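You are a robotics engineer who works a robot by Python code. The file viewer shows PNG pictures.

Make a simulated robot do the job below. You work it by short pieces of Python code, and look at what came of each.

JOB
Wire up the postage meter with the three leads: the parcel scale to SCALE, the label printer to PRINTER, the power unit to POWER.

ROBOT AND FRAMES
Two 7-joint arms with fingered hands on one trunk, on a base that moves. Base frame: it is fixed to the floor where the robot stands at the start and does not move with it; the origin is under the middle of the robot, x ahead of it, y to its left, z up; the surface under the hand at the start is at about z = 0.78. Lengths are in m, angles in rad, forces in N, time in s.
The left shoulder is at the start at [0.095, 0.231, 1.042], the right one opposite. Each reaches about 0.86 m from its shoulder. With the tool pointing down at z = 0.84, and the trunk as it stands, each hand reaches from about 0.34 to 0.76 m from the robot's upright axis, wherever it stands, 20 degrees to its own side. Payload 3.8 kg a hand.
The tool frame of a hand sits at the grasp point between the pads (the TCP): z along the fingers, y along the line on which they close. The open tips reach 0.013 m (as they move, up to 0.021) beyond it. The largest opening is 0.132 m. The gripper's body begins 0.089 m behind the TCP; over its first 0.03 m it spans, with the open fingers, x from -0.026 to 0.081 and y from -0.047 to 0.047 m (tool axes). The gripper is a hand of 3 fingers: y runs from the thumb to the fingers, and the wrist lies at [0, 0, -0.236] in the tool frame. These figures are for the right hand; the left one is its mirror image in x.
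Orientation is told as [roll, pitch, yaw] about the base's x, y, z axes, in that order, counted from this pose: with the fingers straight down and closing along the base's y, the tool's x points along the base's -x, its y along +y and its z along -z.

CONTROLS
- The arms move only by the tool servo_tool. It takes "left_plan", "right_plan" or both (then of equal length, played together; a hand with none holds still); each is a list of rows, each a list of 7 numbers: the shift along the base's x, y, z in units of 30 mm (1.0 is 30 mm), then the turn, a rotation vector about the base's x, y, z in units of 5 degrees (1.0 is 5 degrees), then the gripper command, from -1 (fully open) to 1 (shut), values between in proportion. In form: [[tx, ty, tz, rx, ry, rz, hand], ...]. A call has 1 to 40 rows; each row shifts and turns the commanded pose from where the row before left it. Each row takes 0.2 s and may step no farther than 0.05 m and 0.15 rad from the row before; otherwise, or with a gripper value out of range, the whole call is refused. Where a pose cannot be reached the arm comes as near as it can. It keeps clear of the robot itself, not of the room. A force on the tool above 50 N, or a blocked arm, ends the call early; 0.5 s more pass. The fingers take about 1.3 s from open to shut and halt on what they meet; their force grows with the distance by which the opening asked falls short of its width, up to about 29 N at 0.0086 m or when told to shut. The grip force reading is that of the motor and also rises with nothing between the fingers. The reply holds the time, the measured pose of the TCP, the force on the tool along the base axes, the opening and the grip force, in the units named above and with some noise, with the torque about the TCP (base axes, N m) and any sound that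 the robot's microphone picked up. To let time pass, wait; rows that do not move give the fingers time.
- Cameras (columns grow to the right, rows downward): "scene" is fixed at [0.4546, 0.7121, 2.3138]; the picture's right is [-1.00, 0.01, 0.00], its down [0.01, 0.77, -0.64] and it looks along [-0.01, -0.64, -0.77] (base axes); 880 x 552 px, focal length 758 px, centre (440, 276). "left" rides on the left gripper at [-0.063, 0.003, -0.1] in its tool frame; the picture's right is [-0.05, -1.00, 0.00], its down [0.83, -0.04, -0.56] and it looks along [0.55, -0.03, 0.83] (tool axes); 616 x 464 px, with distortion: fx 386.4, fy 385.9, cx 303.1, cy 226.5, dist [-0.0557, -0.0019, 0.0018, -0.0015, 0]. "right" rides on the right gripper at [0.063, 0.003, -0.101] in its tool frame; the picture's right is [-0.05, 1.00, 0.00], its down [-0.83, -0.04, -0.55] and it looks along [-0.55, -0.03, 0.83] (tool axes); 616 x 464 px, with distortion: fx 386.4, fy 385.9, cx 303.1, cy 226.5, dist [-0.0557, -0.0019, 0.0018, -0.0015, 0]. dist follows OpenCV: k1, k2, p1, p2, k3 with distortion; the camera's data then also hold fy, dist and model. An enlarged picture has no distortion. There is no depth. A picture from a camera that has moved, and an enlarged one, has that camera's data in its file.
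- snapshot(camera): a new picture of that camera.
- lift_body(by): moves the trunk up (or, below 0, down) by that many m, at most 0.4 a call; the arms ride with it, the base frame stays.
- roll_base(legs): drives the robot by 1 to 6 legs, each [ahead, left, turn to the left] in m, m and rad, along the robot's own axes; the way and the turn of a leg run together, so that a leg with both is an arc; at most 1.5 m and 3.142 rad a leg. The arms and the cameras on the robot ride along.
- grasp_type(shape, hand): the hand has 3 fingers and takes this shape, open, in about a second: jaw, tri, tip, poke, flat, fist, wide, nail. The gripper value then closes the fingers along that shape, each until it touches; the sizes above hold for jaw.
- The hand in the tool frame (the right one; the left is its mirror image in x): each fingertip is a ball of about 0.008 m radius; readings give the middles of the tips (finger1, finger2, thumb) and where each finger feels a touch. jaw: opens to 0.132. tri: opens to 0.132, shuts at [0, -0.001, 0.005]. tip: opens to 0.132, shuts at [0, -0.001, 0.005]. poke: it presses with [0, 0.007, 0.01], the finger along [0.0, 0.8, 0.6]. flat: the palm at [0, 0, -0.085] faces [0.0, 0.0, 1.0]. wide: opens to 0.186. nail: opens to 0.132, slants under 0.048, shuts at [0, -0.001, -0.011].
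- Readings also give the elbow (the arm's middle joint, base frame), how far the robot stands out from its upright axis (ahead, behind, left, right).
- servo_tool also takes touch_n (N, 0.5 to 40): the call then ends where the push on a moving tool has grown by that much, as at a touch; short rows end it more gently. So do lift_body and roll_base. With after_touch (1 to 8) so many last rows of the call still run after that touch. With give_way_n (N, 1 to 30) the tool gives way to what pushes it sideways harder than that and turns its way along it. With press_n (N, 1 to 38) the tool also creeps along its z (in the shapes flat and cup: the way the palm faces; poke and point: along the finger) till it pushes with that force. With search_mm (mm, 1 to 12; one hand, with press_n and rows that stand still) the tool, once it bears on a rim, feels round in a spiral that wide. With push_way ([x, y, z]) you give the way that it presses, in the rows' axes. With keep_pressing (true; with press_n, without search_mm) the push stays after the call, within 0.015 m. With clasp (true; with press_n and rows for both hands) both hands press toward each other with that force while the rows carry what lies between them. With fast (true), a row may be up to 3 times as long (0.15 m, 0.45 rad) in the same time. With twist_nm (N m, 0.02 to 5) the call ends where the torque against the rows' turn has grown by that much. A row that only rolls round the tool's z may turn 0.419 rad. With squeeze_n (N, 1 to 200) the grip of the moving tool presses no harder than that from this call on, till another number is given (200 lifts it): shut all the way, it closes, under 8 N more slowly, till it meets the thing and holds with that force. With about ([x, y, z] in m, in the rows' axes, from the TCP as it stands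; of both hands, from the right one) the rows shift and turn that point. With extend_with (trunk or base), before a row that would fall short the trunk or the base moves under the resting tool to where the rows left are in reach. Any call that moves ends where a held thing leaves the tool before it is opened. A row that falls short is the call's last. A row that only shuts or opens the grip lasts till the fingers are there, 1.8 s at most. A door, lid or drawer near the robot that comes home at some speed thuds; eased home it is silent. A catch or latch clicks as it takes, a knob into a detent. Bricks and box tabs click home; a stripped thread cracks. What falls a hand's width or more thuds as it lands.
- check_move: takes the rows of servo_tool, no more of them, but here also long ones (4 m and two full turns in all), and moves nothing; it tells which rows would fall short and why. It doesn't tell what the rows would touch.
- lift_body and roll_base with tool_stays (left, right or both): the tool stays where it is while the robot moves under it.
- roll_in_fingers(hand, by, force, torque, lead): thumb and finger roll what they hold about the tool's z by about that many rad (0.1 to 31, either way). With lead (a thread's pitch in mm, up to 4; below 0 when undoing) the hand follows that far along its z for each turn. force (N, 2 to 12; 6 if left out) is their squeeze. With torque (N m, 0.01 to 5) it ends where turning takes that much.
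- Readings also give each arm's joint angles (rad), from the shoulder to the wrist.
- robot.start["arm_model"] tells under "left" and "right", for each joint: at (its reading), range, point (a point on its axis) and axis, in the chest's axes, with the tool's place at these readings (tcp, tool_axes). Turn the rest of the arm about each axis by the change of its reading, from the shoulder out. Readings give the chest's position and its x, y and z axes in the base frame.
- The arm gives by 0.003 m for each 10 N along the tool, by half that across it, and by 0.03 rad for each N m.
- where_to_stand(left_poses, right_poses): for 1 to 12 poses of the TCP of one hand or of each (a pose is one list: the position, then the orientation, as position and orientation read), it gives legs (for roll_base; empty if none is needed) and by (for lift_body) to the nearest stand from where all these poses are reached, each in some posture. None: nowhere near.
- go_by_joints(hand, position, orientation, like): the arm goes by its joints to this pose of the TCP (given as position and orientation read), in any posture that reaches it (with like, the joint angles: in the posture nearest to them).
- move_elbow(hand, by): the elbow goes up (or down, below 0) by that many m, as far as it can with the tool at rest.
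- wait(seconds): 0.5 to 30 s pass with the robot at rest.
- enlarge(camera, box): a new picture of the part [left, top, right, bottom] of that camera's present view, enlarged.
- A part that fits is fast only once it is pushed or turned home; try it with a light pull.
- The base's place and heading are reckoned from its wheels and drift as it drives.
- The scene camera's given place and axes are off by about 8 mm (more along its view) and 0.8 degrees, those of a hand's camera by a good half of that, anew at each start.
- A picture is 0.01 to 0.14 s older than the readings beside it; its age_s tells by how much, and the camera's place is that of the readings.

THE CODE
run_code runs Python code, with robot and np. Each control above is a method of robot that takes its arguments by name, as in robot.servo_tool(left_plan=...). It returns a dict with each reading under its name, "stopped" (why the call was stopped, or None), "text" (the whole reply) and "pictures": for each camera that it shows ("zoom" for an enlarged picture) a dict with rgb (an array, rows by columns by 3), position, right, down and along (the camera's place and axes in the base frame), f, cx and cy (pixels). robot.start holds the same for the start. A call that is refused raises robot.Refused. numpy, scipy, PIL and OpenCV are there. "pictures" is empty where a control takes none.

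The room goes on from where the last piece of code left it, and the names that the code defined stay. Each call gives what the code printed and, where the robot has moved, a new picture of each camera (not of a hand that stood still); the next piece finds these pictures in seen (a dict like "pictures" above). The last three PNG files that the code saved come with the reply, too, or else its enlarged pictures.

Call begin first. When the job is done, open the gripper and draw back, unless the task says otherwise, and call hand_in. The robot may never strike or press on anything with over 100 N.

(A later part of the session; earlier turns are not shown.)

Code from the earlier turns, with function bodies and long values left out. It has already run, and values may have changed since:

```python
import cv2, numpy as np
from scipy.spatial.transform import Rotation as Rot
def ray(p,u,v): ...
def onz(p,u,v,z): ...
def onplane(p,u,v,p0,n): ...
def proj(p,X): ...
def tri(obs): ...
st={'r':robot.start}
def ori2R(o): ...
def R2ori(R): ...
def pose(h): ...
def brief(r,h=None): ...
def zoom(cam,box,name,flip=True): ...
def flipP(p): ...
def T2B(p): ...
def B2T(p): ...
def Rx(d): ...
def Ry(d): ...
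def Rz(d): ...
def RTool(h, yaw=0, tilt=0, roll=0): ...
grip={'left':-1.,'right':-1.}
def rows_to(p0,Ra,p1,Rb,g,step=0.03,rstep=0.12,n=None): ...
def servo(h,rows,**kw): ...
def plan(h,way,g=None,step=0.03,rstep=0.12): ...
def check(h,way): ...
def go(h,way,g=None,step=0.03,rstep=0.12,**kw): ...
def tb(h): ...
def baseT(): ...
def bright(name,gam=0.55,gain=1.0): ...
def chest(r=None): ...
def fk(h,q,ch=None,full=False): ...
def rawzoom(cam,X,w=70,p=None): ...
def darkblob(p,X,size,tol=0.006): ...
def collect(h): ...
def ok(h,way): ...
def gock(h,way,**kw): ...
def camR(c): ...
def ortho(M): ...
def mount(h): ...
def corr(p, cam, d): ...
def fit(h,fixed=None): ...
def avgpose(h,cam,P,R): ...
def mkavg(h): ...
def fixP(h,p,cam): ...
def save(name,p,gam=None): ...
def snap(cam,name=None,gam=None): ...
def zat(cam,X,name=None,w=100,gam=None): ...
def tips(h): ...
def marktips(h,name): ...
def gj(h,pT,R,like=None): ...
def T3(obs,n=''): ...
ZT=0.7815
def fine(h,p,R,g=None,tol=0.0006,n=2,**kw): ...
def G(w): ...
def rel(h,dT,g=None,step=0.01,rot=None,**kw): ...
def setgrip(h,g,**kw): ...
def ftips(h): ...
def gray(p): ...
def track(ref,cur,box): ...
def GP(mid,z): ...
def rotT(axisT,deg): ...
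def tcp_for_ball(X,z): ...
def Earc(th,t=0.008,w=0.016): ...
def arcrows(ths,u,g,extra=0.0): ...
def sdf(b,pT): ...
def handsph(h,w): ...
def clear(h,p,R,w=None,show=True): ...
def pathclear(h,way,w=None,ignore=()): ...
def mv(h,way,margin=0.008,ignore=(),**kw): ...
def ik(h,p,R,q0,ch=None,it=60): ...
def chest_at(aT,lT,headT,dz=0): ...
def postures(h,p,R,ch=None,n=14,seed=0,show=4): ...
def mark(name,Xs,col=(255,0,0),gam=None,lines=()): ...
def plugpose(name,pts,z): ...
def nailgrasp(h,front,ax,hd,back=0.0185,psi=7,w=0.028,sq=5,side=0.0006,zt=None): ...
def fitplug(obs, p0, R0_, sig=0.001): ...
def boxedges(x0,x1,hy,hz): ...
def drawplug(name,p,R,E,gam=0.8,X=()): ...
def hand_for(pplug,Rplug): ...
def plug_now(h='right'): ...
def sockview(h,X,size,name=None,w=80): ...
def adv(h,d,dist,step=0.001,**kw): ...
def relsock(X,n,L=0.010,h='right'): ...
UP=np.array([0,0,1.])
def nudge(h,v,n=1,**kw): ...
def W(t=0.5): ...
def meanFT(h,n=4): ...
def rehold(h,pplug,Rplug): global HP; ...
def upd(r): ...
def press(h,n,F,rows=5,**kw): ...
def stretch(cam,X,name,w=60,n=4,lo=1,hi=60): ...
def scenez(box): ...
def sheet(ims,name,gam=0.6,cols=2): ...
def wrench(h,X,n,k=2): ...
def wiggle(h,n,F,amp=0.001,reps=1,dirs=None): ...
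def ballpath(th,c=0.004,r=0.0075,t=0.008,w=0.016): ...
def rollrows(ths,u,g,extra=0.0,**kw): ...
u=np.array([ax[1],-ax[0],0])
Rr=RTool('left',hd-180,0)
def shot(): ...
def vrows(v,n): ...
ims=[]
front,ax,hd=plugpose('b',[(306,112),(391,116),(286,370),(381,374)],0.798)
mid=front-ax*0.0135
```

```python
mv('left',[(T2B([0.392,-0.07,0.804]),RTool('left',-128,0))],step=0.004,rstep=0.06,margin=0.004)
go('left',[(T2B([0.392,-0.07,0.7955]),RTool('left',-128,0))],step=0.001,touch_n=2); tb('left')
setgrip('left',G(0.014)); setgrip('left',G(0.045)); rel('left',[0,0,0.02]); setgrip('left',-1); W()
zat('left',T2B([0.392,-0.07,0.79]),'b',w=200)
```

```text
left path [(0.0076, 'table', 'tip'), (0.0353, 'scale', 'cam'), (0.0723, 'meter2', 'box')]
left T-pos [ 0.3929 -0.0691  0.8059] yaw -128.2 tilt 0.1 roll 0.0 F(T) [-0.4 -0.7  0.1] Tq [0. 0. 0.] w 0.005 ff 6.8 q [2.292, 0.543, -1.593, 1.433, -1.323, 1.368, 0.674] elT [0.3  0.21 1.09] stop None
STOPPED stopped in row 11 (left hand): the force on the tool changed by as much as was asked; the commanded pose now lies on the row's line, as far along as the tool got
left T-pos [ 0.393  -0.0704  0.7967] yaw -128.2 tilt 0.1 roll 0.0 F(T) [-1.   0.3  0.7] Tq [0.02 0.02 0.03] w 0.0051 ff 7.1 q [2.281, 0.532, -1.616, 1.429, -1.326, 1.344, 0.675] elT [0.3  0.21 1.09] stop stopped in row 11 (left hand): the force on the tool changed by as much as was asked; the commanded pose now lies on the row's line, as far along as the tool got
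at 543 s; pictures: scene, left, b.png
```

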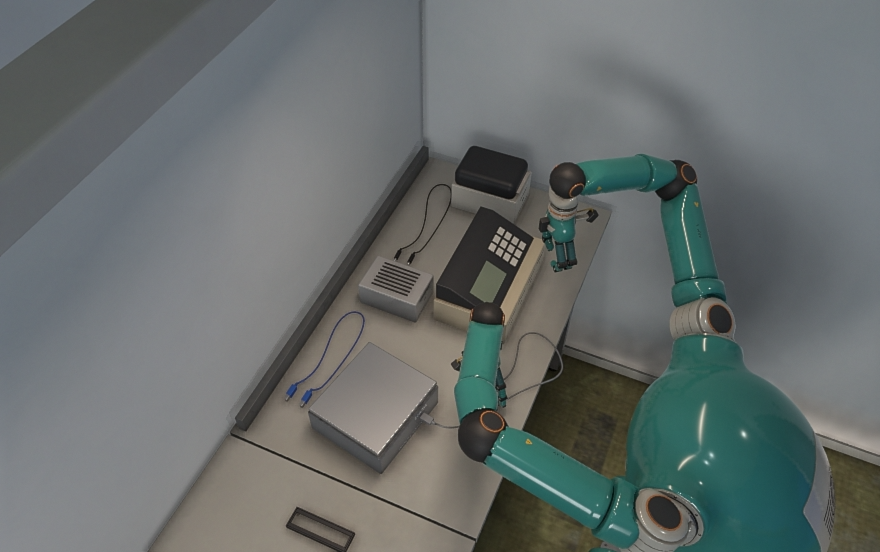

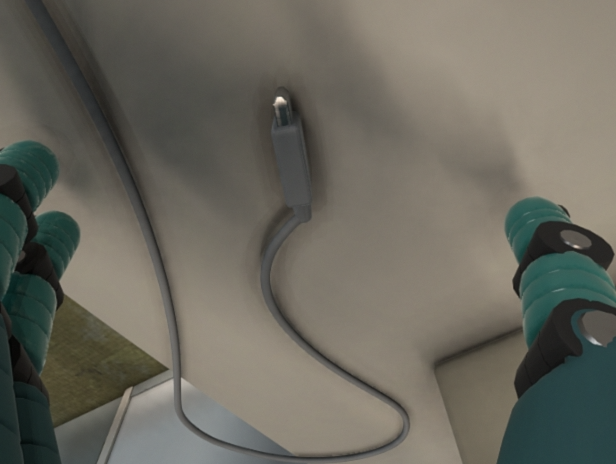

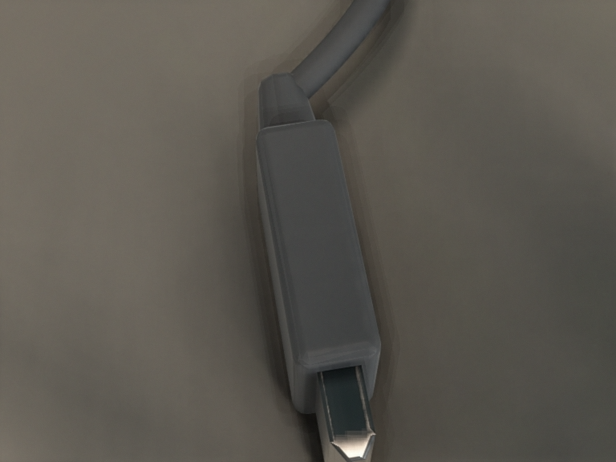

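```python
front,ax,hd=plugpose('b',[(256,129),(332,120),(296,362),(381,353)],0.798)
mid=front-ax*0.0135; u=np.array([ax[1],-ax[0],0]); Rr=RTool('left',hd-180,0)
p=tcp_for_ball(mid-u*0.0033,0.816)
mv('left',[(p+UP*0.015,Rr),(p,Rr)],step=0.012)
r=rel('left',[0,0,-0.010],step=0.0007,touch_n=1.2)
ims=[]
servo('left',[[0,0,0,0,0,0,-1]]*5,press_n=1.5); shot()
r=servo('left',rollrows(list(range(0,19,3)),u,-1,c=0.006),press_n=1.5); shot()
r=servo('left',rollrows(list(range(18,40,3)),u,-1,c=0.006),press_n=1.5); shot()
sheet(ims,'a',0.8,3)
```

```text
front [ 0.3999 -0.054   0.798 ] hd 63.7 len 0.0264 w 0.0083 0.0082
left path [(0.0215, 'table', 'tip'), (0.0455, 'scale', 'cam'), (0.0774, 'meter', 'mid')]
left T-pos [ 0.3251 -0.0312  0.8178] yaw -115.9 tilt -0.1 roll 0.2 F(T) [-0.4  0.1  0.4] Tq [ 0.01  0.   -0.01] w 0.1311 ff 0.1 q [2.335, 0.707, -1.614, 1.813, -1.335, 1.311, 1.1] elT [0.29 0.26 1.13] stop None
STOPPED stopped in row 15 (left hand): the force on the tool changed by as much as was asked; the commanded pose now lies on the row's line, as far along as the tool got
left T-pos [ 0.3242 -0.0306  0.8082] yaw -116.1 tilt 0.1 roll 0.2 F(T) [-0.4  0.2  1.2] Tq [-0.   -0.07  0.02] w 0.1316 ff 0.1 q [2.323, 0.703, -1.621, 1.817, -1.353, 1.299, 1.105] elT [0.29 0.26 1.12] stop None
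[[-0.0117, 0.0743, 0.0054], [0.0126, 0.0746, 0.0046], [0.0, -0.0749, 0.0044]] ['left_touch: [-, -, [-0.0004, -0.0744, 0.0122]]']
left T-pos [ 0.3288 -0.0324  0.8102] yaw -116.1 tilt -0.0 roll 0.2 F(T) [0.5 0.2 1.4] Tq [-0.05 -0.07  0.01] w 0.1318 ff 0.0 q [2.321, 0.696, -1.62, 1.796, -1.351, 1.302, 1.091] elT [0.29 0.26 1.12] stop None
[[-0.0117, 0.0743, 0.0054], [0.0126, 0.0746, 0.0046], [0.0, -0.0749, 0.0044]] ['left_touch: [-, -, [0.0005, -0.0741, 0.0121]]']
left T-pos [ 0.3362 -0.0357  0.8082] yaw -116.1 tilt -0.0 roll 0.2 F(T) [-0.4 -0.2  1.2] Tq [-0.05 -0.07 -0.03] w 0.1312 ff 0.1 q [2.318, 0.682, -1.618, 1.763, -1.347, 1.307, 1.07] elT [0.29 0.25 1.11] stop None
[[-0.0117, 0.0743, 0.0054], [0.0126, 0.0746, 0.0046], [0.0, -0.0749, 0.0044]] ['left_touch: [-, -, [-0.0002, -0.0727, 0.0118]]']
at 554 s; pictures: scene, left, a.png
```

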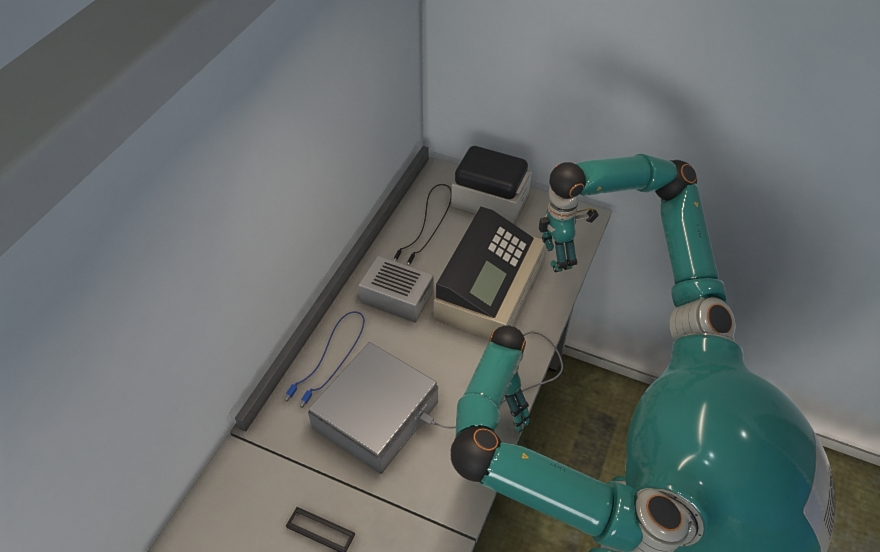

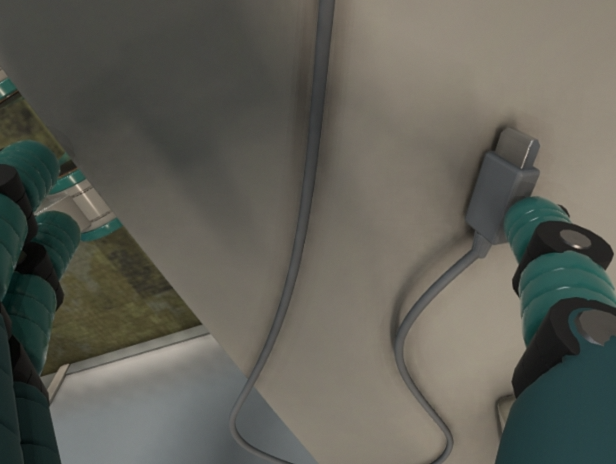

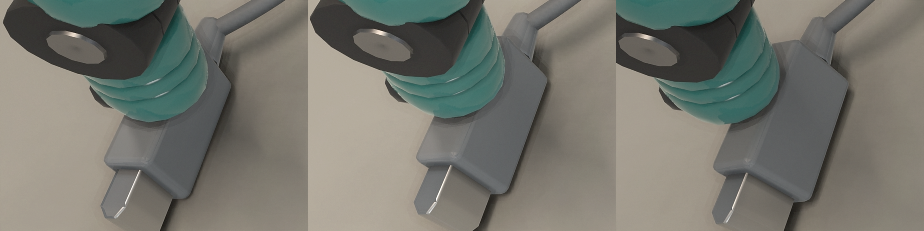

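```python
ims=[]
for i in range(4):
    servo('left',vrows(u*0.0022-UP*0.0006,3),press_n=1.2); shot()
servo('left',vrows(UP*0.004-u*0.001,10)); shot()
servo('left',vrows(UP*0.01,5)); shot()
sheet(ims,'a',0.8,3)
```

```text
left T-pos [ 0.3384 -0.0363  0.8085] yaw -116.1 tilt -0.0 roll 0.2 F(T) [-0.2 -0.3  1. ] Tq [-0.04 -0.06  0.  ] w 0.1312 ff 0.0 q [2.316, 0.681, -1.618, 1.754, -1.347, 1.309, 1.065] elT [0.3  0.25 1.12] stop None
[[-0.0117, 0.0743, 0.0054], [0.0126, 0.0746, 0.0046], [0.0, -0.0749, 0.0044]] ['left_touch: [-, -, [-0.0003, -0.0722, 0.0105]]']
left T-pos [ 0.3397 -0.0377  0.8084] yaw -116.1 tilt 0.1 roll 0.2 F(T) [-0.3 -0.5  1.1] Tq [-0.01 -0.04  0.  ] w 0.1312 ff 0.0 q [2.314, 0.674, -1.618, 1.742, -1.347, 1.311, 1.059] elT [0.29 0.25 1.11] stop None
[[-0.0117, 0.0743, 0.0054], [0.0126, 0.0746, 0.0046], [0.0, -0.0749, 0.0044]] ['left_touch: [-, -, [0.0004, -0.0707, 0.0107]]']
left T-pos [ 0.3416 -0.0385  0.8058] yaw -116.1 tilt 0.1 roll 0.2 F(T) [0.1 0.9 1.3] Tq [-0.06 -0.06  0.04] w 0.1312 ff 0.1 q [2.313, 0.67, -1.618, 1.731, -1.347, 1.311, 1.054] elT [0.29 0.25 1.11] stop None
[[-0.0117, 0.0743, 0.0054], [0.0126, 0.0746, 0.0046], [0.0, -0.0749, 0.0044]] ['left_touch: [-, -, [0.0002, -0.0708, 0.0103]]']
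left T-pos [ 0.3437 -0.0393  0.8064] yaw -116.1 tilt 0.1 roll 0.2 F(T) [ 0.3 -0.3  1.1] Tq [-0.04 -0.06 -0.01] w 0.1308 ff 0.0 q [2.311, 0.668, -1.618, 1.724, -1.347, 1.312, 1.047] elT [0.29 0.24 1.11] stop None
[[-0.0117, 0.0743, 0.0054], [0.0126, 0.0746, 0.0046], [0.0, -0.0749, 0.0044]] ['left_touch: [-, -, [0.0002, -0.07, 0.0111]]']
left T-pos [ 0.3427 -0.0382  0.8111] yaw -116.1 tilt -0.1 roll 0.2 F(T) [ 0.5 -0.6  0.7] Tq [ 0.01 -0.03  0.01] w 0.1317 ff 0.0 q [2.316, 0.668, -1.613, 1.724, -1.339, 1.319, 1.045] elT [0.29 0.25 1.12] stop None
[[-0.0117, 0.0743, 0.0054], [0.0126, 0.0746, 0.0046], [0.0, -0.0749, 0.0044]] []
left T-pos [ 0.3424 -0.0393  0.8199] yaw -116.1 tilt -0.2 roll 0.2 F(T) [-0.7  0.  -0.2] Tq [-0.02 -0.01  0.02] w 0.1317 ff 0.0 q [2.328, 0.675, -1.602, 1.723, -1.325, 1.335, 1.042] elT [0.29 0.25 1.12] stop None
[[-0.0117, 0.0743, 0.0054], [0.0126, 0.0746, 0.0046], [0.0, -0.0749, 0.0044]] []
at 561 s; pictures: scene, left, a.png
```

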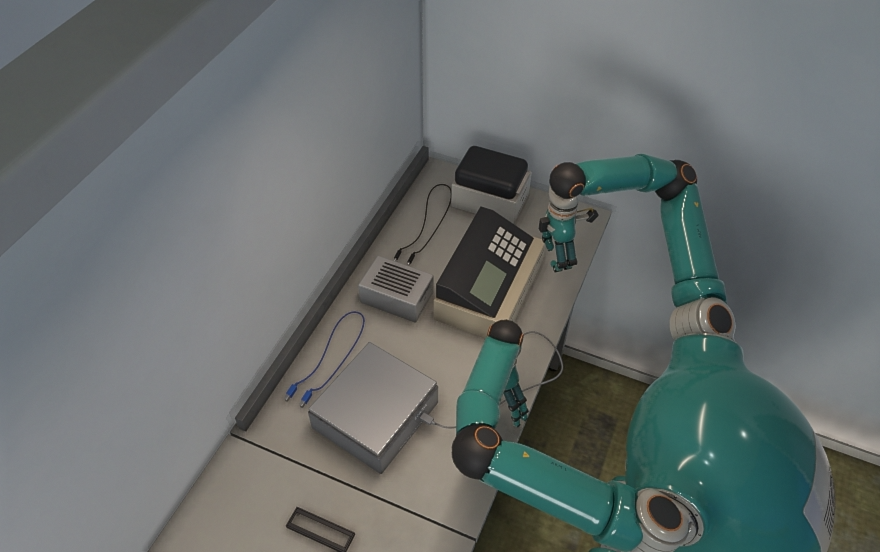

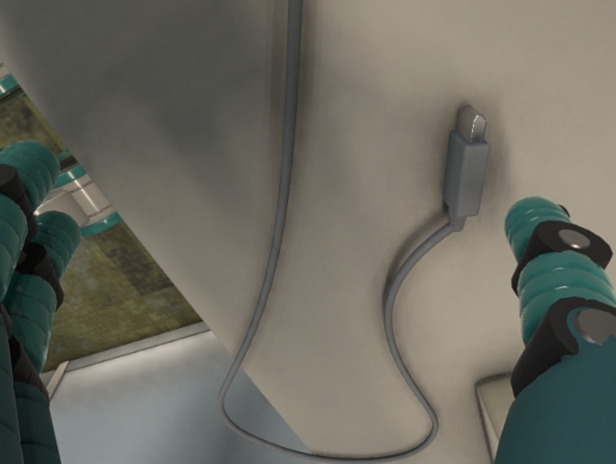

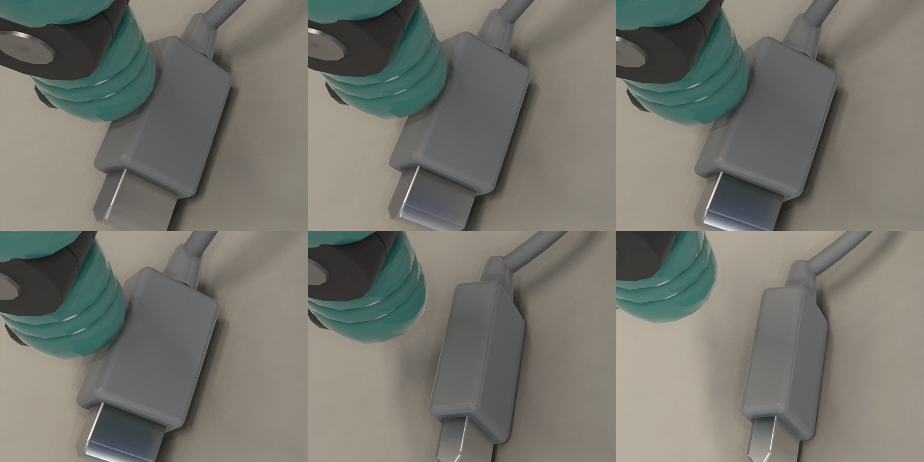

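```python
rel('left',[0,0,0.01]); setgrip('left',G(0.03))
go('left',[(GP(mid,0.835),Rr)],step=0.015); W()
zat('left',GP(mid,0.79),'b',w=170)
```

```text
at 566 s; pictures: scene, left, b.png
```

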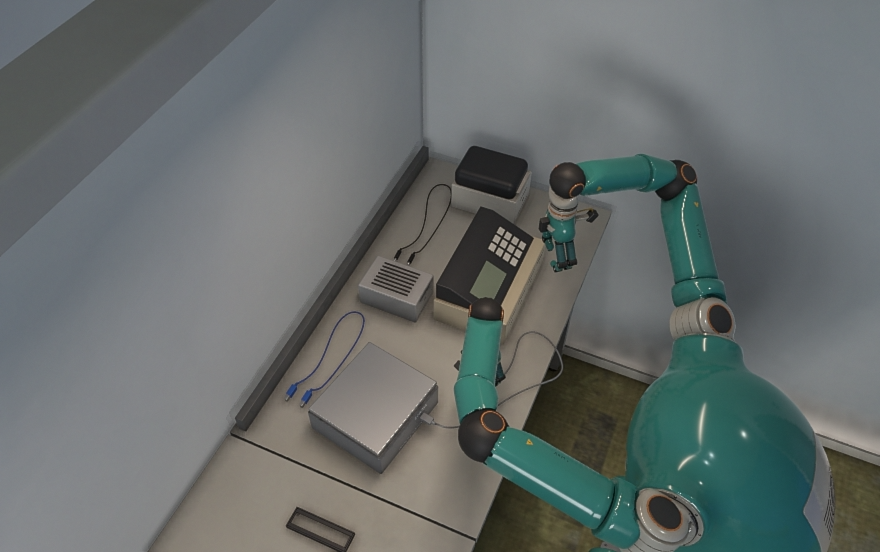

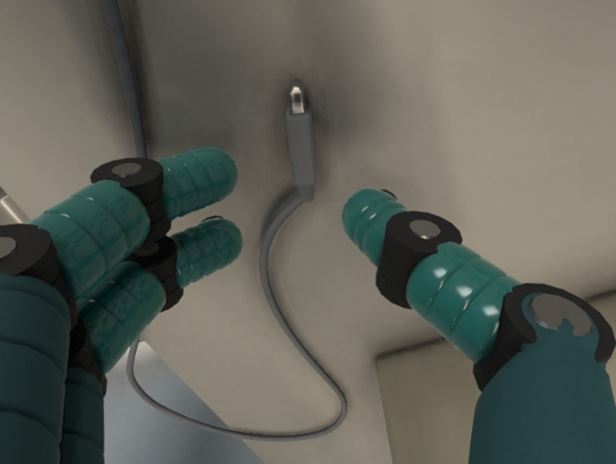

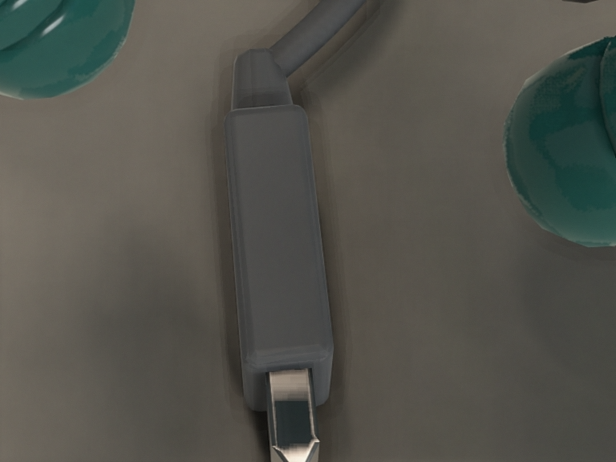

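```python
front,ax,hd=plugpose('b',[(224,110),(306,104),(242,358),(333,353)],0.798)
mid=front-ax*0.0135; u=np.array([ax[1],-ax[0],0]); Rr=RTool('left',hd-180,0)
setgrip('left',G(0.003)); W(); ftips('left'); gg=grip['left']
tip=np.array(st['r']['left_fingertips'][2]); tip[2]=0; tip[0]=0
def vrows(v,n): return [list(np.array(v)/n/0.03)+[0,0,0,gg]]*n
def shot(): ims.append(zat('left',GP(mid,0.790)+u*0.006+ax*0.008,None,w=200)['rgb'][::2,::2]); print(B2T(pose('left')[0]),B2T(st['r']['left_ft_force']).round(1),st['r'].get('left_touch'))
p=tcp_for_ball(mid-u*0.002,0.818)
go('left',[(p,Rr)],step=0.008)
r=rel('left',[0,0,-0.012],step=0.0007,touch_n=1.2)
ims=[]
servo('left',vrows([0,0,0],5),press_n=1.5); shot()
servo('left',vrows(u*0.005+UP*0.0004,4),press_n=1.5); shot()
servo('left',vrows(u*0.004+UP*0.0002,3),press_n=1.5); shot()
servo('left',vrows(u*0.004-UP*0.0008,3),press_n=1.5); shot()
sheet(ims,'a',0.8,2)
```

```text
front [ 0.4024 -0.0523  0.798 ] hd 71.6 len 0.0262 w 0.0086 0.0085
[[-0.0117, 0.0096, 0.005], [0.0116, 0.009, 0.0053], [0.0, -0.0114, 0.0036]] []
STOPPED stopped in row 11 (left hand): the force on the tool changed by as much as was asked; the commanded pose now lies on the row's line, as far along as the tool got
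[ 0.385  -0.0617  0.8113] [ 0.3 -0.1  2. ] [None, None, [0.0002, -0.0114, 0.0141]]
[ 0.3885 -0.0631  0.8128] [-0.1  0.4  1.6] None
[ 0.3936 -0.0639  0.8123] [0.6 0.5 2.2] [None, None, [0.0011, -0.012, 0.0146]]
[ 0.3969 -0.0651  0.8097] [ 0.4 -0.6 -0.6] None
at 576 s; pictures: scene, left, a.png
```

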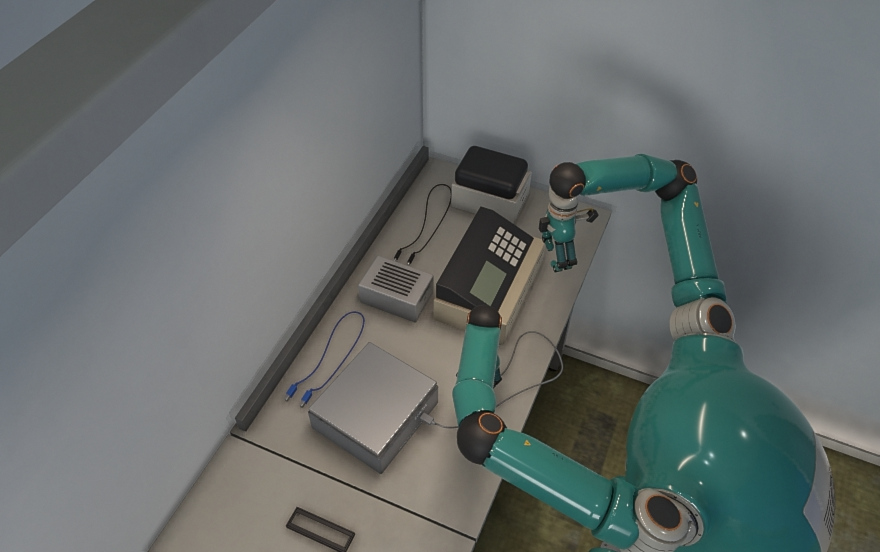

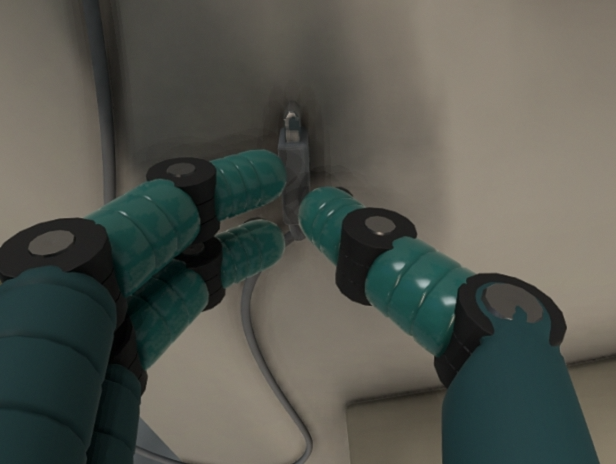

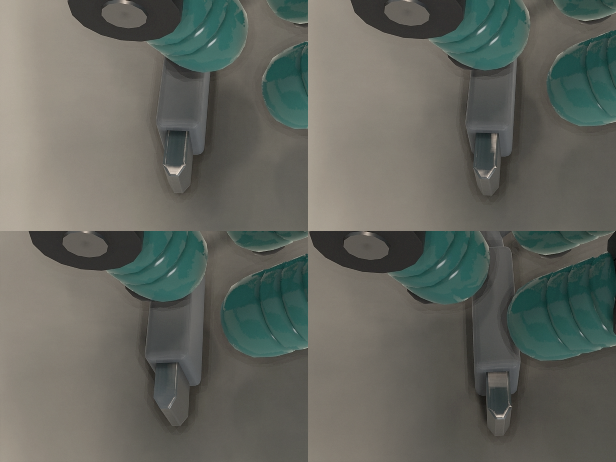

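```python
rel('left',[0,0,0.015]); setgrip('left',G(0.03))
go('left',[(GP(mid,0.835),Rr)],step=0.015); W()
zat('left',GP(mid,0.79),'b',w=170)
```

```text
at 579 s; pictures: scene, left, b.png
```

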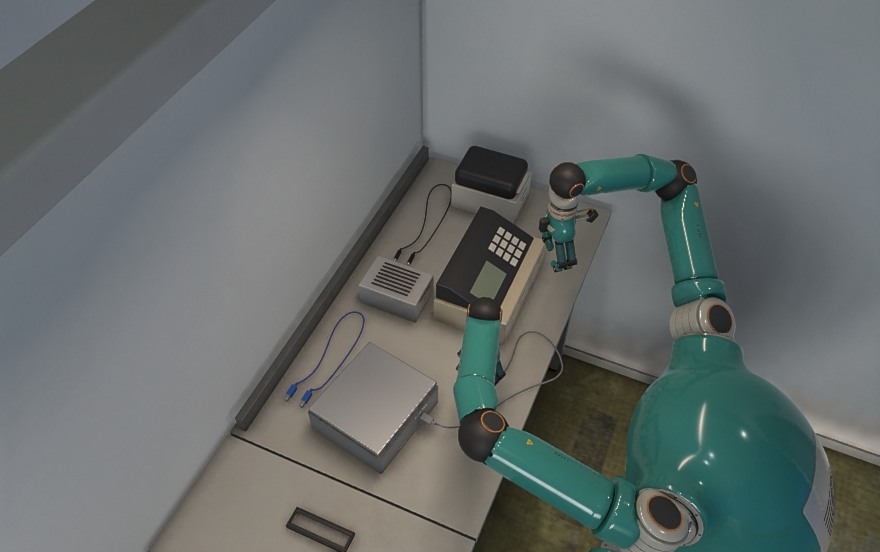

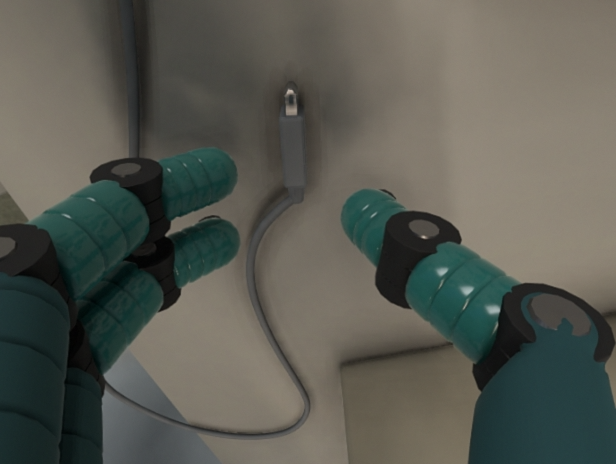

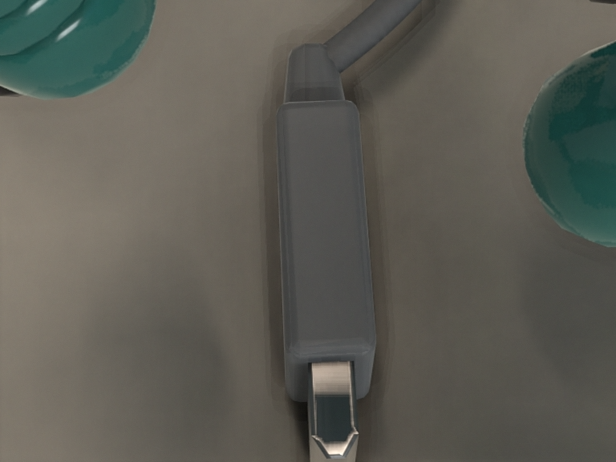

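```python
front,ax,hd=plugpose('b',[(277,102),(358,100),(284,352),(375,349)],0.798)
mid=front-ax*0.0135; u=np.array([ax[1],-ax[0],0]); Rr=RTool('left',hd-180,0)
setgrip('left',G(0.022))
go('left',[(GP(mid,0.815),Rr)],step=0.008)
go('left',[(GP(mid,0.7992),Rr)],step=0.004,touch_n=3)
setgrip('left',1,squeeze_n=5); W(); ftips('left'); tb('left')
O=GP(mid+u*0.0042,ZT)
def hp(x,z,roll,yf):
    R=Rot.from_rotvec(ax*np.radians(roll)).as_matrix()@Rr
    return O+u*x+UP*z-R@np.array([0,yf,0.005]),R
p1,R1=hp(-0.0075,0.0235,30,0.0105); print(B2T(p1)); clear('left',p1,R1)
rel('left',[0,0,0.006],step=0.003)
mv('left',[(p1+UP*0.002,R1)],step=0.003,rstep=0.06,margin=0.001)
r=rel('left',[0,0,-0.006],step=0.0007,touch_n=1.5); tb('left'); ftips('left')
P,R=pose('left'); Bf=P+R@np.array([0,0.0105,0.005]); print('ball',(Bf-O)@u,(Bf-O)[2])
zat('left',GP(mid,0.790)+u*0.006+ax*0.008,'a',w=200,gam=0.8)
```

```text
front [ 0.4006 -0.0496  0.798 ] hd 76.1 len 0.0267 w 0.0086 0.0087
[[-0.0118, 0.0103, 0.0053], [0.0121, 0.0105, 0.005], [0.0002, -0.0113, 0.0032]] ['left_touch: [[-0.0117, 0.0041, 0.0049], [0.011, 0.0052, 0.0044], [0.0, -0.0061, 0.0035]]']
left T-pos [ 0.398  -0.0641  0.7985] yaw -103.9 tilt -0.0 roll -0.2 F(T) [ 0.5  0.7 -0.2] Tq [ 0.01 -0.02  0.01] w 0.0051 ff 4.6 q [2.276, 0.543, -1.613, 1.415, -1.326, 1.353, 1.075] elT [0.3  0.21 1.09] stop None
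[ 0.4054 -0.0647  0.8041]
left clear [(0.005, 'table', 'tip'), (0.008, 'scale', 'cam'), (0.0612, 'meter3', 'box')]
left path [(0.007, 'table', 'tip'), (0.0098, 'scale', 'cam'), (0.0615, 'meter3', 'box')]
left T-pos [ 0.4045 -0.0648  0.8058] yaw -103.7 tilt -0.1 roll -28.6 F(T) [-0.4  0.6 -0.3] Tq [-0.05 -0.01  0.01] w 0.005 ff 5.2 q [2.168, 0.033, -1.429, 0.23, -1.251, 1.972, 0.454] elT [0.26 0.07 1.02] stop None
STOPPED stopped in row 9 (left hand): the force on the tool changed by as much as was asked; the commanded pose now lies on the row's line, as far along as the tool got
left T-pos [ 0.404  -0.0637  0.7988] yaw -103.7 tilt -0.1 roll -28.6 F(T) [ 0.5 -0.9 -0.2] Tq [0.06 0.02 0.04] w 0.0045 ff 5.1 q [2.145, 0.01, -1.248, 0.197, -1.449, 1.99, 0.44] elT [0.26 0.06 1.02] stop stopped in row 9 (left hand): the force on the tool changed by as much as was asked; the commanded pose now lies on the row's line, as far along as the tool got
[[-0.0118, 0.0103, 0.0053], [0.0121, 0.0105, 0.005], [0.0002, -0.0113, 0.0032]] ['left_touch: [[-0.0121, 0.0041, 0.0052], [0.0107, 0.0048, 0.0052], [-0.0002, -0.0043, 0.0044]]']
ball -0.009189663365351012 0.017934442011320884
at 590 s; pictures: scene, left, a.png
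```

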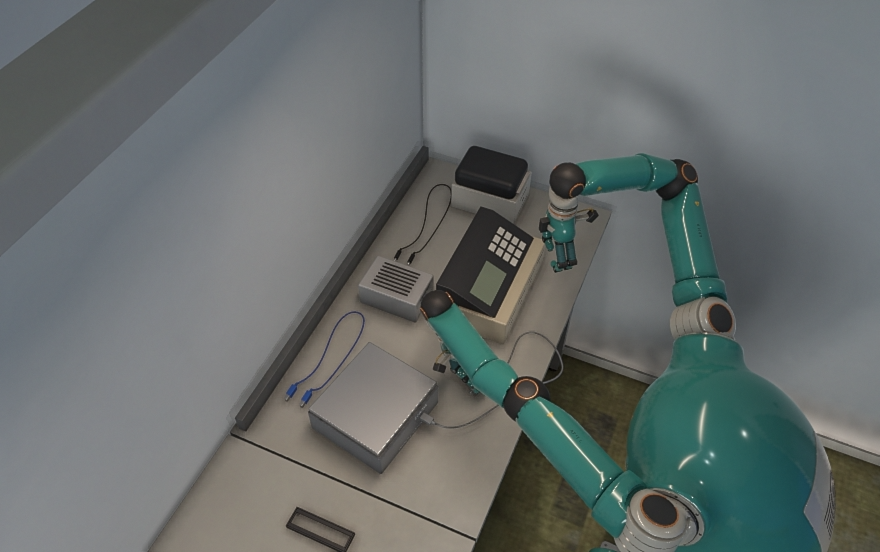

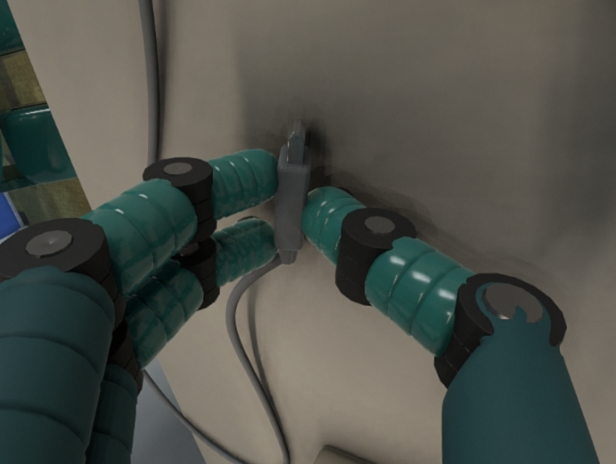

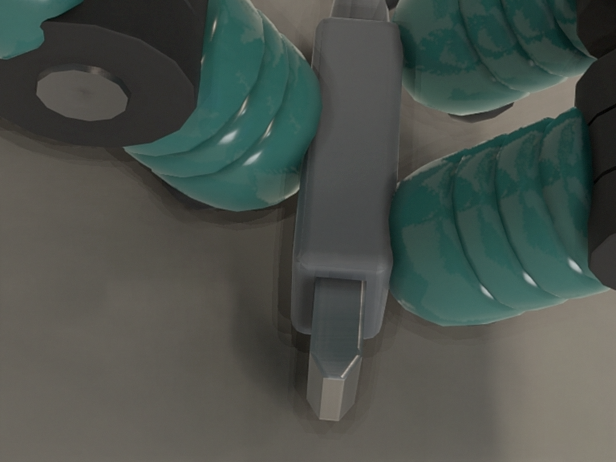

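```python
def seqrows(h,poses):
    rows=[]
    for (pa,Ra,_),(pb,Rb,g) in zip(poses[:-1],poses[1:]): rows+=rows_to(pa,Ra,pb,Rb,g,n=1)
    return rows
def hq(x,z,roll,w): 
    p,R=hp(x/1000,z/1000,roll,w/2+0.0078); return p,R,G(w)
ims=[]
seq=[hq(-9.2,17.9,28.6,0.0054),hq(-9.0,18.2,24,0.0095),hq(-8.7,18.5,19,0.013),hq(-8.2,18.8,14,0.0165),hq(-7.5,19.0,9,0.020),hq(-6.5,19.3,4,0.020),hq(-5.5,19.5,0,0.020)]
servo('left',seqrows('left',seq)); shot(); tb('left')
P,R=pose('left'); Bf=P+R@np.array([0,0.0178,0.005]); print('ball',(Bf-O)@u,(Bf-O)[2])
zat('left',GP(mid,0.790)+u*0.006+ax*0.008,'a',w=200,gam=0.8)
```

```text
[ 0.414  -0.0667  0.8064] [-0.4 -0.5  0.5] None
left T-pos [ 0.414  -0.0667  0.8064] yaw -103.7 tilt 0.1 roll -0.2 F(T) [-0.4 -0.5  0.5] Tq [-0.    0.01  0.  ] w 0.0193 ff 0.1 q [2.066, 0.489, -1.257, 1.33, -1.592, 1.618, 1.051] elT [0.3  0.21 1.03] stop None
ball -0.004919566247482454 0.019971249667597335
at 592 s; pictures: scene, left, a.png
```

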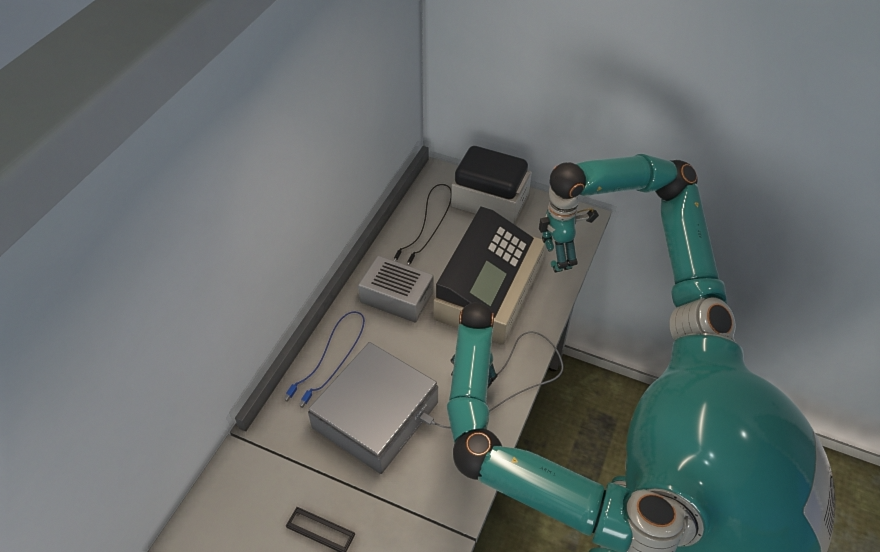

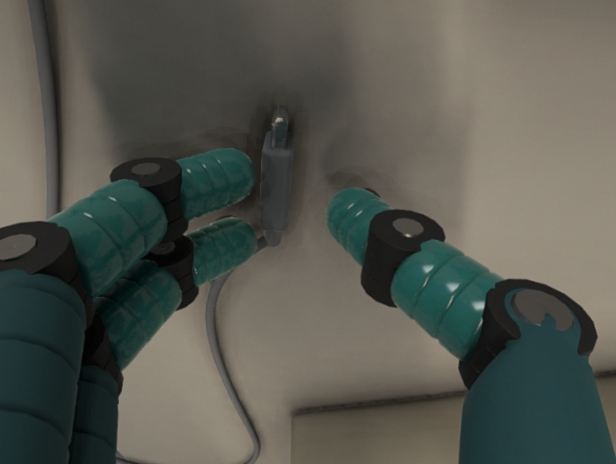

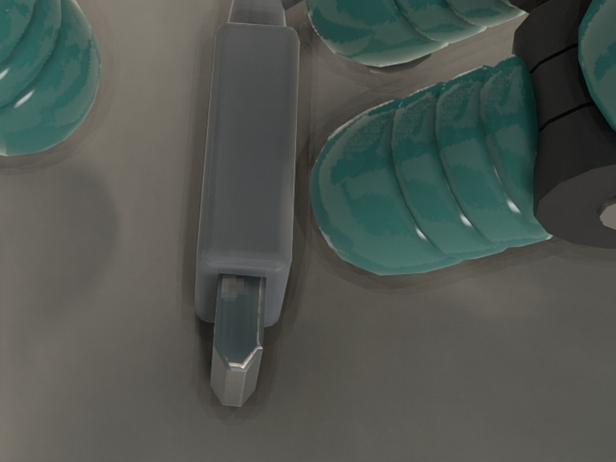

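```python
rel('left',[0,0,0.03],step=0.01); setgrip('left',-1)
mv('left',[(T2B([0.38,0.0,0.93]),RTool('left',-95,5)),(T2B([0.375,0.16,0.93]),RTool('left',-85,30)),(T2B([0.385,0.16,0.865]),RTool('left',-85,42))])
upd(robot.grasp_type(shape='jaw',hand='right')); setgrip('right',G(0.035))
mv('right',[(T2B([0.36,-0.1,0.97]),RTool('right',70,0)),(T2B([0.403,-0.075,0.84]),RTool('right',76,0))]); W()
zat('right',T2B([0.408,-0.065,0.795]),'a',w=170,gam=0.8); zat('left',T2B([0.408,-0.055,0.80]),'b',w=90,gam=0.8)
```

```text
left path [(0.0332, 'scale', 'tip'), (0.0423, 'table', 'tip'), (0.099, 'meter2', 'box')]
left T-pos [0.3836 0.1597 0.8637] yaw -84.8 tilt 42.1 roll 0.3 F(T) [-0.4 -0.5 -1.1] Tq [-0.02  0.04  0.01] w 0.1313 ff 0.0 q [1.377, 1.473, -0.705, 1.929, -1.075, 1.093, 0.792] elT [0.14 0.51 1.01] stop None
right path [(0.0455, 'table', 'tip'), (0.0733, 'meter2', 'cam'), (0.0791, 'scale', 'prox')]
right T-pos [ 0.4047 -0.0754  0.8415] yaw 76.2 tilt -0.1 roll -0.2 F(T) [-0.4  0.   0.9] Tq [-0.01  0.02  0.01] w 0.0353 ff 0.0 q [2.302, 0.918, -1.607, 1.691, -1.302, 1.393, 1.464] elT [ 0.28 -0.34  1.12] stop None
at 604 s; pictures: scene, right, left, a.png, b.png
```

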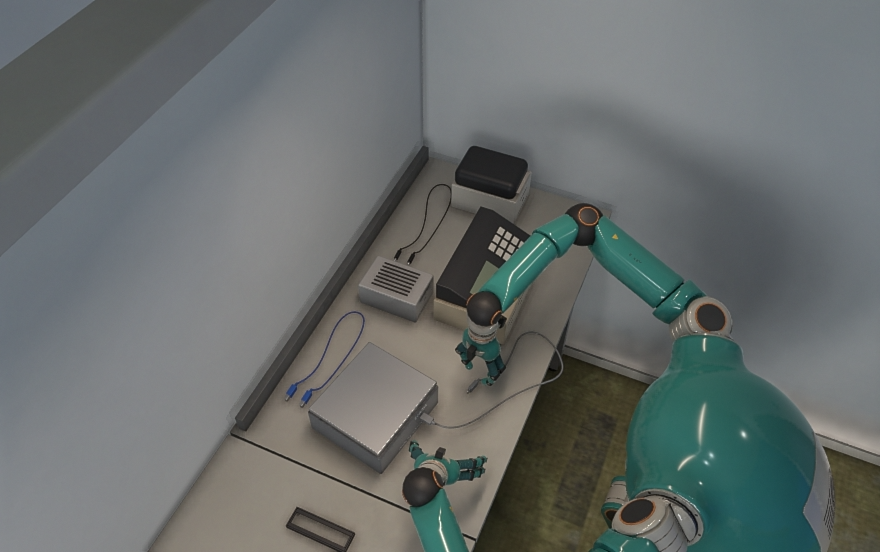

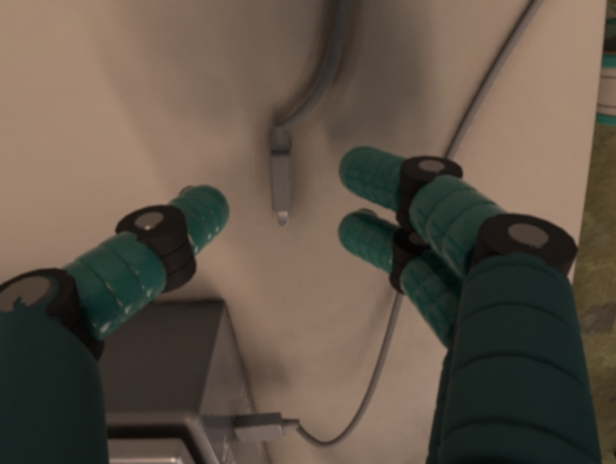

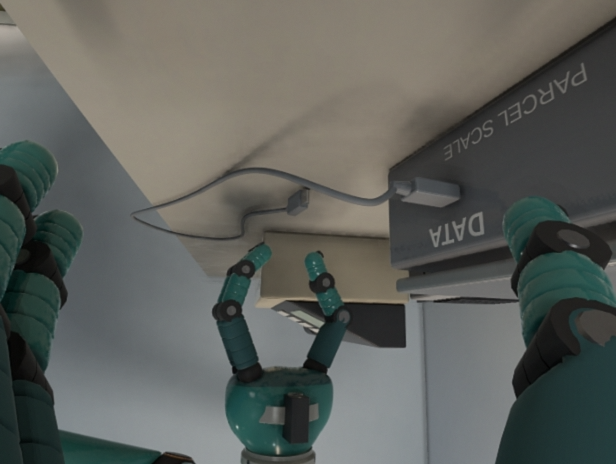

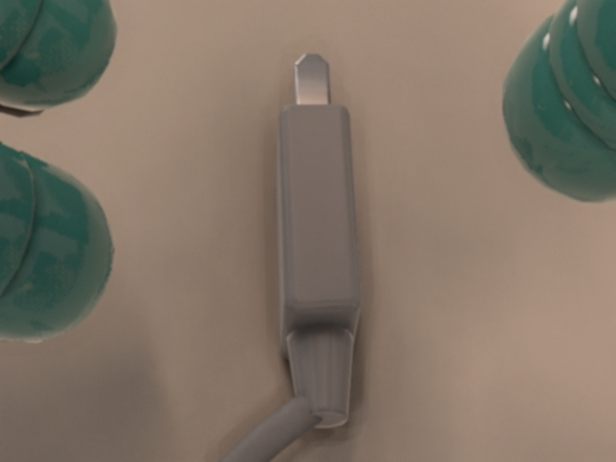

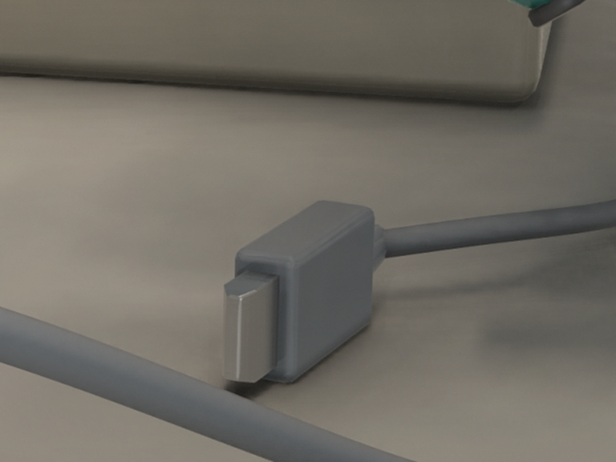

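```python
front,ax,hd=plugpose('a',[(283,308),(361,306),(280,106),(348,105)],0.798)
mid=front-ax*0.0135; u=np.array([ax[1],-ax[0],0]); Rr=RTool('right',hd,0); O=GP(mid+u*0.0042,ZT)
from scipy.optimize import fsolve
def rect_d(p,th):
    c,s=np.cos(np.radians(th)),np.sin(np.radians(th)); x=p[0]*c-p[1]*s; z=p[0]*s+p[1]*c
    q=np.abs([x+4.2,z-8.25])-[4.2,8.25]; return np.linalg.norm(np.maximum(q,0))+min(q.max(),0)
def cradle(th,phi,D,guess,r=7.2):
    # tcp (x,z) with the hand rolled by phi toward the thumb
    c,s=np.cos(np.radians(phi)),np.sin(np.radians(phi))
    def rot(v): return np.array([v[0]*c+v[1]*s,-v[0]*s+v[1]*c])
    T=rot([D/2+0.5,-3.5]); F=rot([-D/2+0.5,-5.1])
    x=fsolve(lambda p:[rect_d(p+T,th)-r,rect_d(p+F,th)-r],guess); return x,x+T,x+F
path=[]; gs=np.array([-4.2,25.])
for th in range(0,91,5):
    phi=np.interp(th,[0,20,60,90],[0,20,20,17]); gs,T,F=cradle(th,phi,19,gs+[1.5,-0.3]); path.append((th,phi,gs.copy())); print(th,phi,gs.round(1),T.round(1),F.round(1))
setgrip('right',G(0.003)); W(); ftips('right'); gg=grip['right']
go('right',[(GP(mid-u*0.0005,0.814),Rr)],step=0.008)
r=rel('right',[0,0,-0.012],step=0.0007,touch_n=1.5)
press('right',-UP,3); tb('right'); ftips('right')
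zat('left',GP(front,0.797)+u*0.008,'b',w=90,gam=0.8)
```

```text
front [ 0.4135 -0.0506  0.798 ] hd 73.5 len 0.0266 w 0.0088 0.0084
0 0.0 [-5.4 25.6] [ 4.6 22.1] [-14.4  20.5]
5 5.0 [-3.2 25.9] [ 6.5 21.6] [-12.6  21.6]
10 10.0 [-0.9 26.1] [ 8.3 20.9] [-10.6  22.6]
15 15.0 [ 1.4 26.1] [10.1 20.1] [-8.6 23.5]
20 20.0 [ 3.6 25.9] [11.8 19.2] [-6.6 24.2]
25 20.0 [ 4.8 25.6] [13.  18.9] [-5.4 23.9]
30 20.0 [ 5.9 25.1] [14.1 18.4] [-4.3 23.4]
35 20.0 [ 7.1 24.5] [15.3 17.7] [-3.1 22.7]
40 20.0 [ 8.2 23.6] [16.4 16.9] [-2.  21.9]
45 20.0 [ 9.2 22.8] [17.4 16. ] [-1. 21.]
50 20.0 [10.  21.9] [18.2 15.2] [-0.2 20.2]
55 20.0 [10.7 21.1] [18.9 14.4] [ 0.5 19.4]
60 20.0 [11.3 20.4] [19.5 13.6] [ 1.1 18.6]
65 19.5 [11.8 19.8] [20.  13.1] [ 1.6 18. ]
70 19.0 [12.3 19.3] [20.6 12.7] [ 2.1 17.4]
75 18.5 [12.9 18.9] [21.2 12.4] [ 2.7 16.9]
80 18.0 [13.5 18.5] [21.9 12.1] [ 3.4 16.4]
85 17.5 [14.1 18.2] [22.6 11.8] [ 4. 16.]
90 17.0 [14.4 17.8] [23.  11.6] [ 4.3 15.6]
[[0.0126, 0.0087, 0.006], [-0.0112, 0.0087, 0.0066], [-0.0005, -0.0098, 0.0045]] []
STOPPED stopped in row 8 (right hand): the force on the tool changed by as much as was asked; the commanded pose now lies on the row's line, as far along as the tool got
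right T-pos [ 0.4082 -0.0629  0.8074] yaw 73.5 tilt -0.3 roll 0.1 F(T) [ 1.4 -0.5  4.2] Tq [ 0.02  0.01 -0.02] w 0.0023 ff 0.0 q [2.251, 0.859, -1.63, 1.651, -1.346, 1.346, 1.522] elT [ 0.29 -0.33  1.1 ] stop None
[[0.0126, 0.0087, 0.006], [-0.0118, 0.0091, 0.0056], [0.0, -0.0109, 0.0033]] ['right_touch: [-, -, [-0.0002, -0.0059, 0.0098]]']
at 611 s; pictures: scene, right, b.png
```

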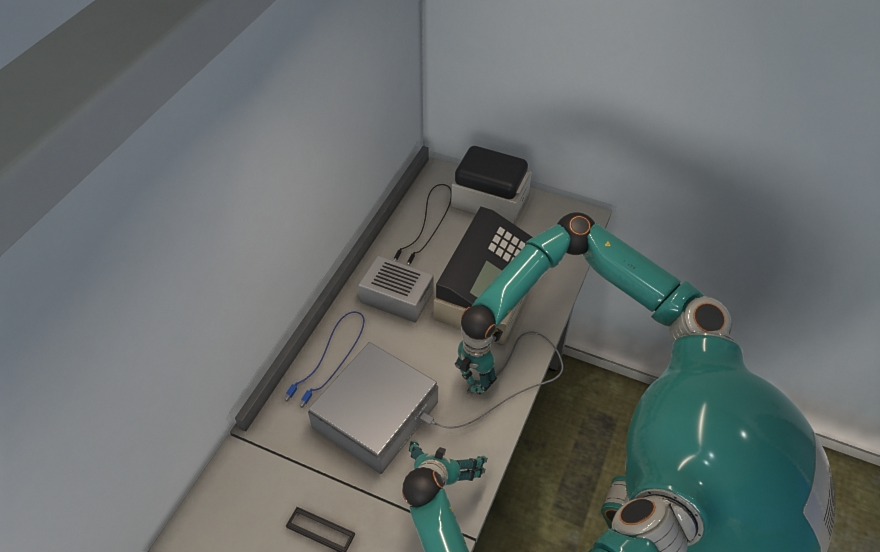

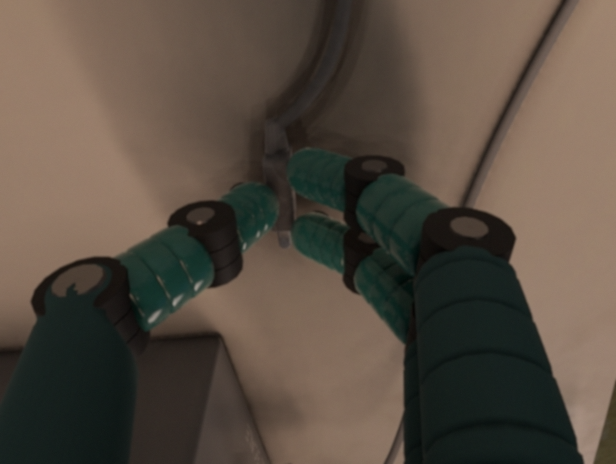

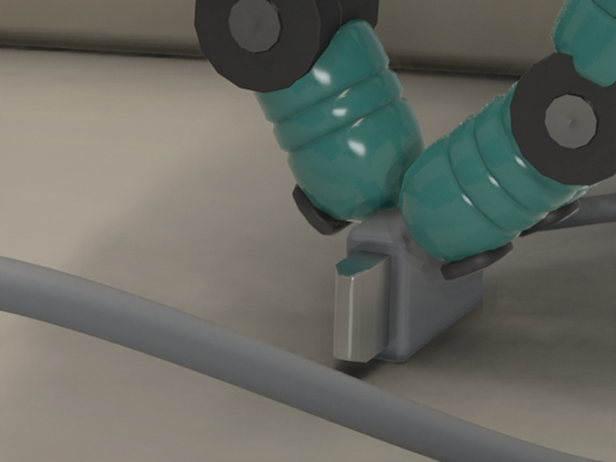

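```python
def cp(i):
    th,phi,x=path[i]; return O+u*x[0]/1000+UP*x[1]/1000,Rot.from_rotvec(ax*np.radians(phi)).as_matrix()@Rr,gg
ims=[]
def shotR(): ims.append(zat('left',GP(front,0.794)+u*0.010,None,w=90)['rgb'][::2,::2]); r=st['r']; print(B2T(pose('right')[0]),B2T(r['right_ft_force']).round(1),r.get('right_touch'))
for a,b,ex in [(0,4,0.001),(4,8,0.001),(8,12,0.001)]:
    rows=np.array(seqrows('right',[cp(i) for i in range(a,b+1)])); rows[:,:3]+=u*ex/len(rows)/0.03
    rows=np.repeat(rows,2,0); rows[:,:6]/=2
    servo('right',rows,press_n=3,push_way=[0,0,-1]); shotR()
sheet(ims,'a',0.8,3)
```

```text
[ 0.4167 -0.0656  0.8063] [-0.3 -0.9  2. ] [[0.0123, 0.0049, 0.0111], [-0.0108, 0.0062, 0.0107], None]
[ 0.4209 -0.0665  0.8064] [-2.8 -0.7  4.8] [[0.0126, 0.0065, 0.011], [-0.0106, 0.0065, 0.0109], None]
[ 0.4253 -0.0679  0.805 ] [0.3 0.  3. ] [[0.0114, 0.0063, 0.0123], [-0.0122, 0.0055, 0.0123], None]
at 617 s; pictures: scene, right, a.png
```

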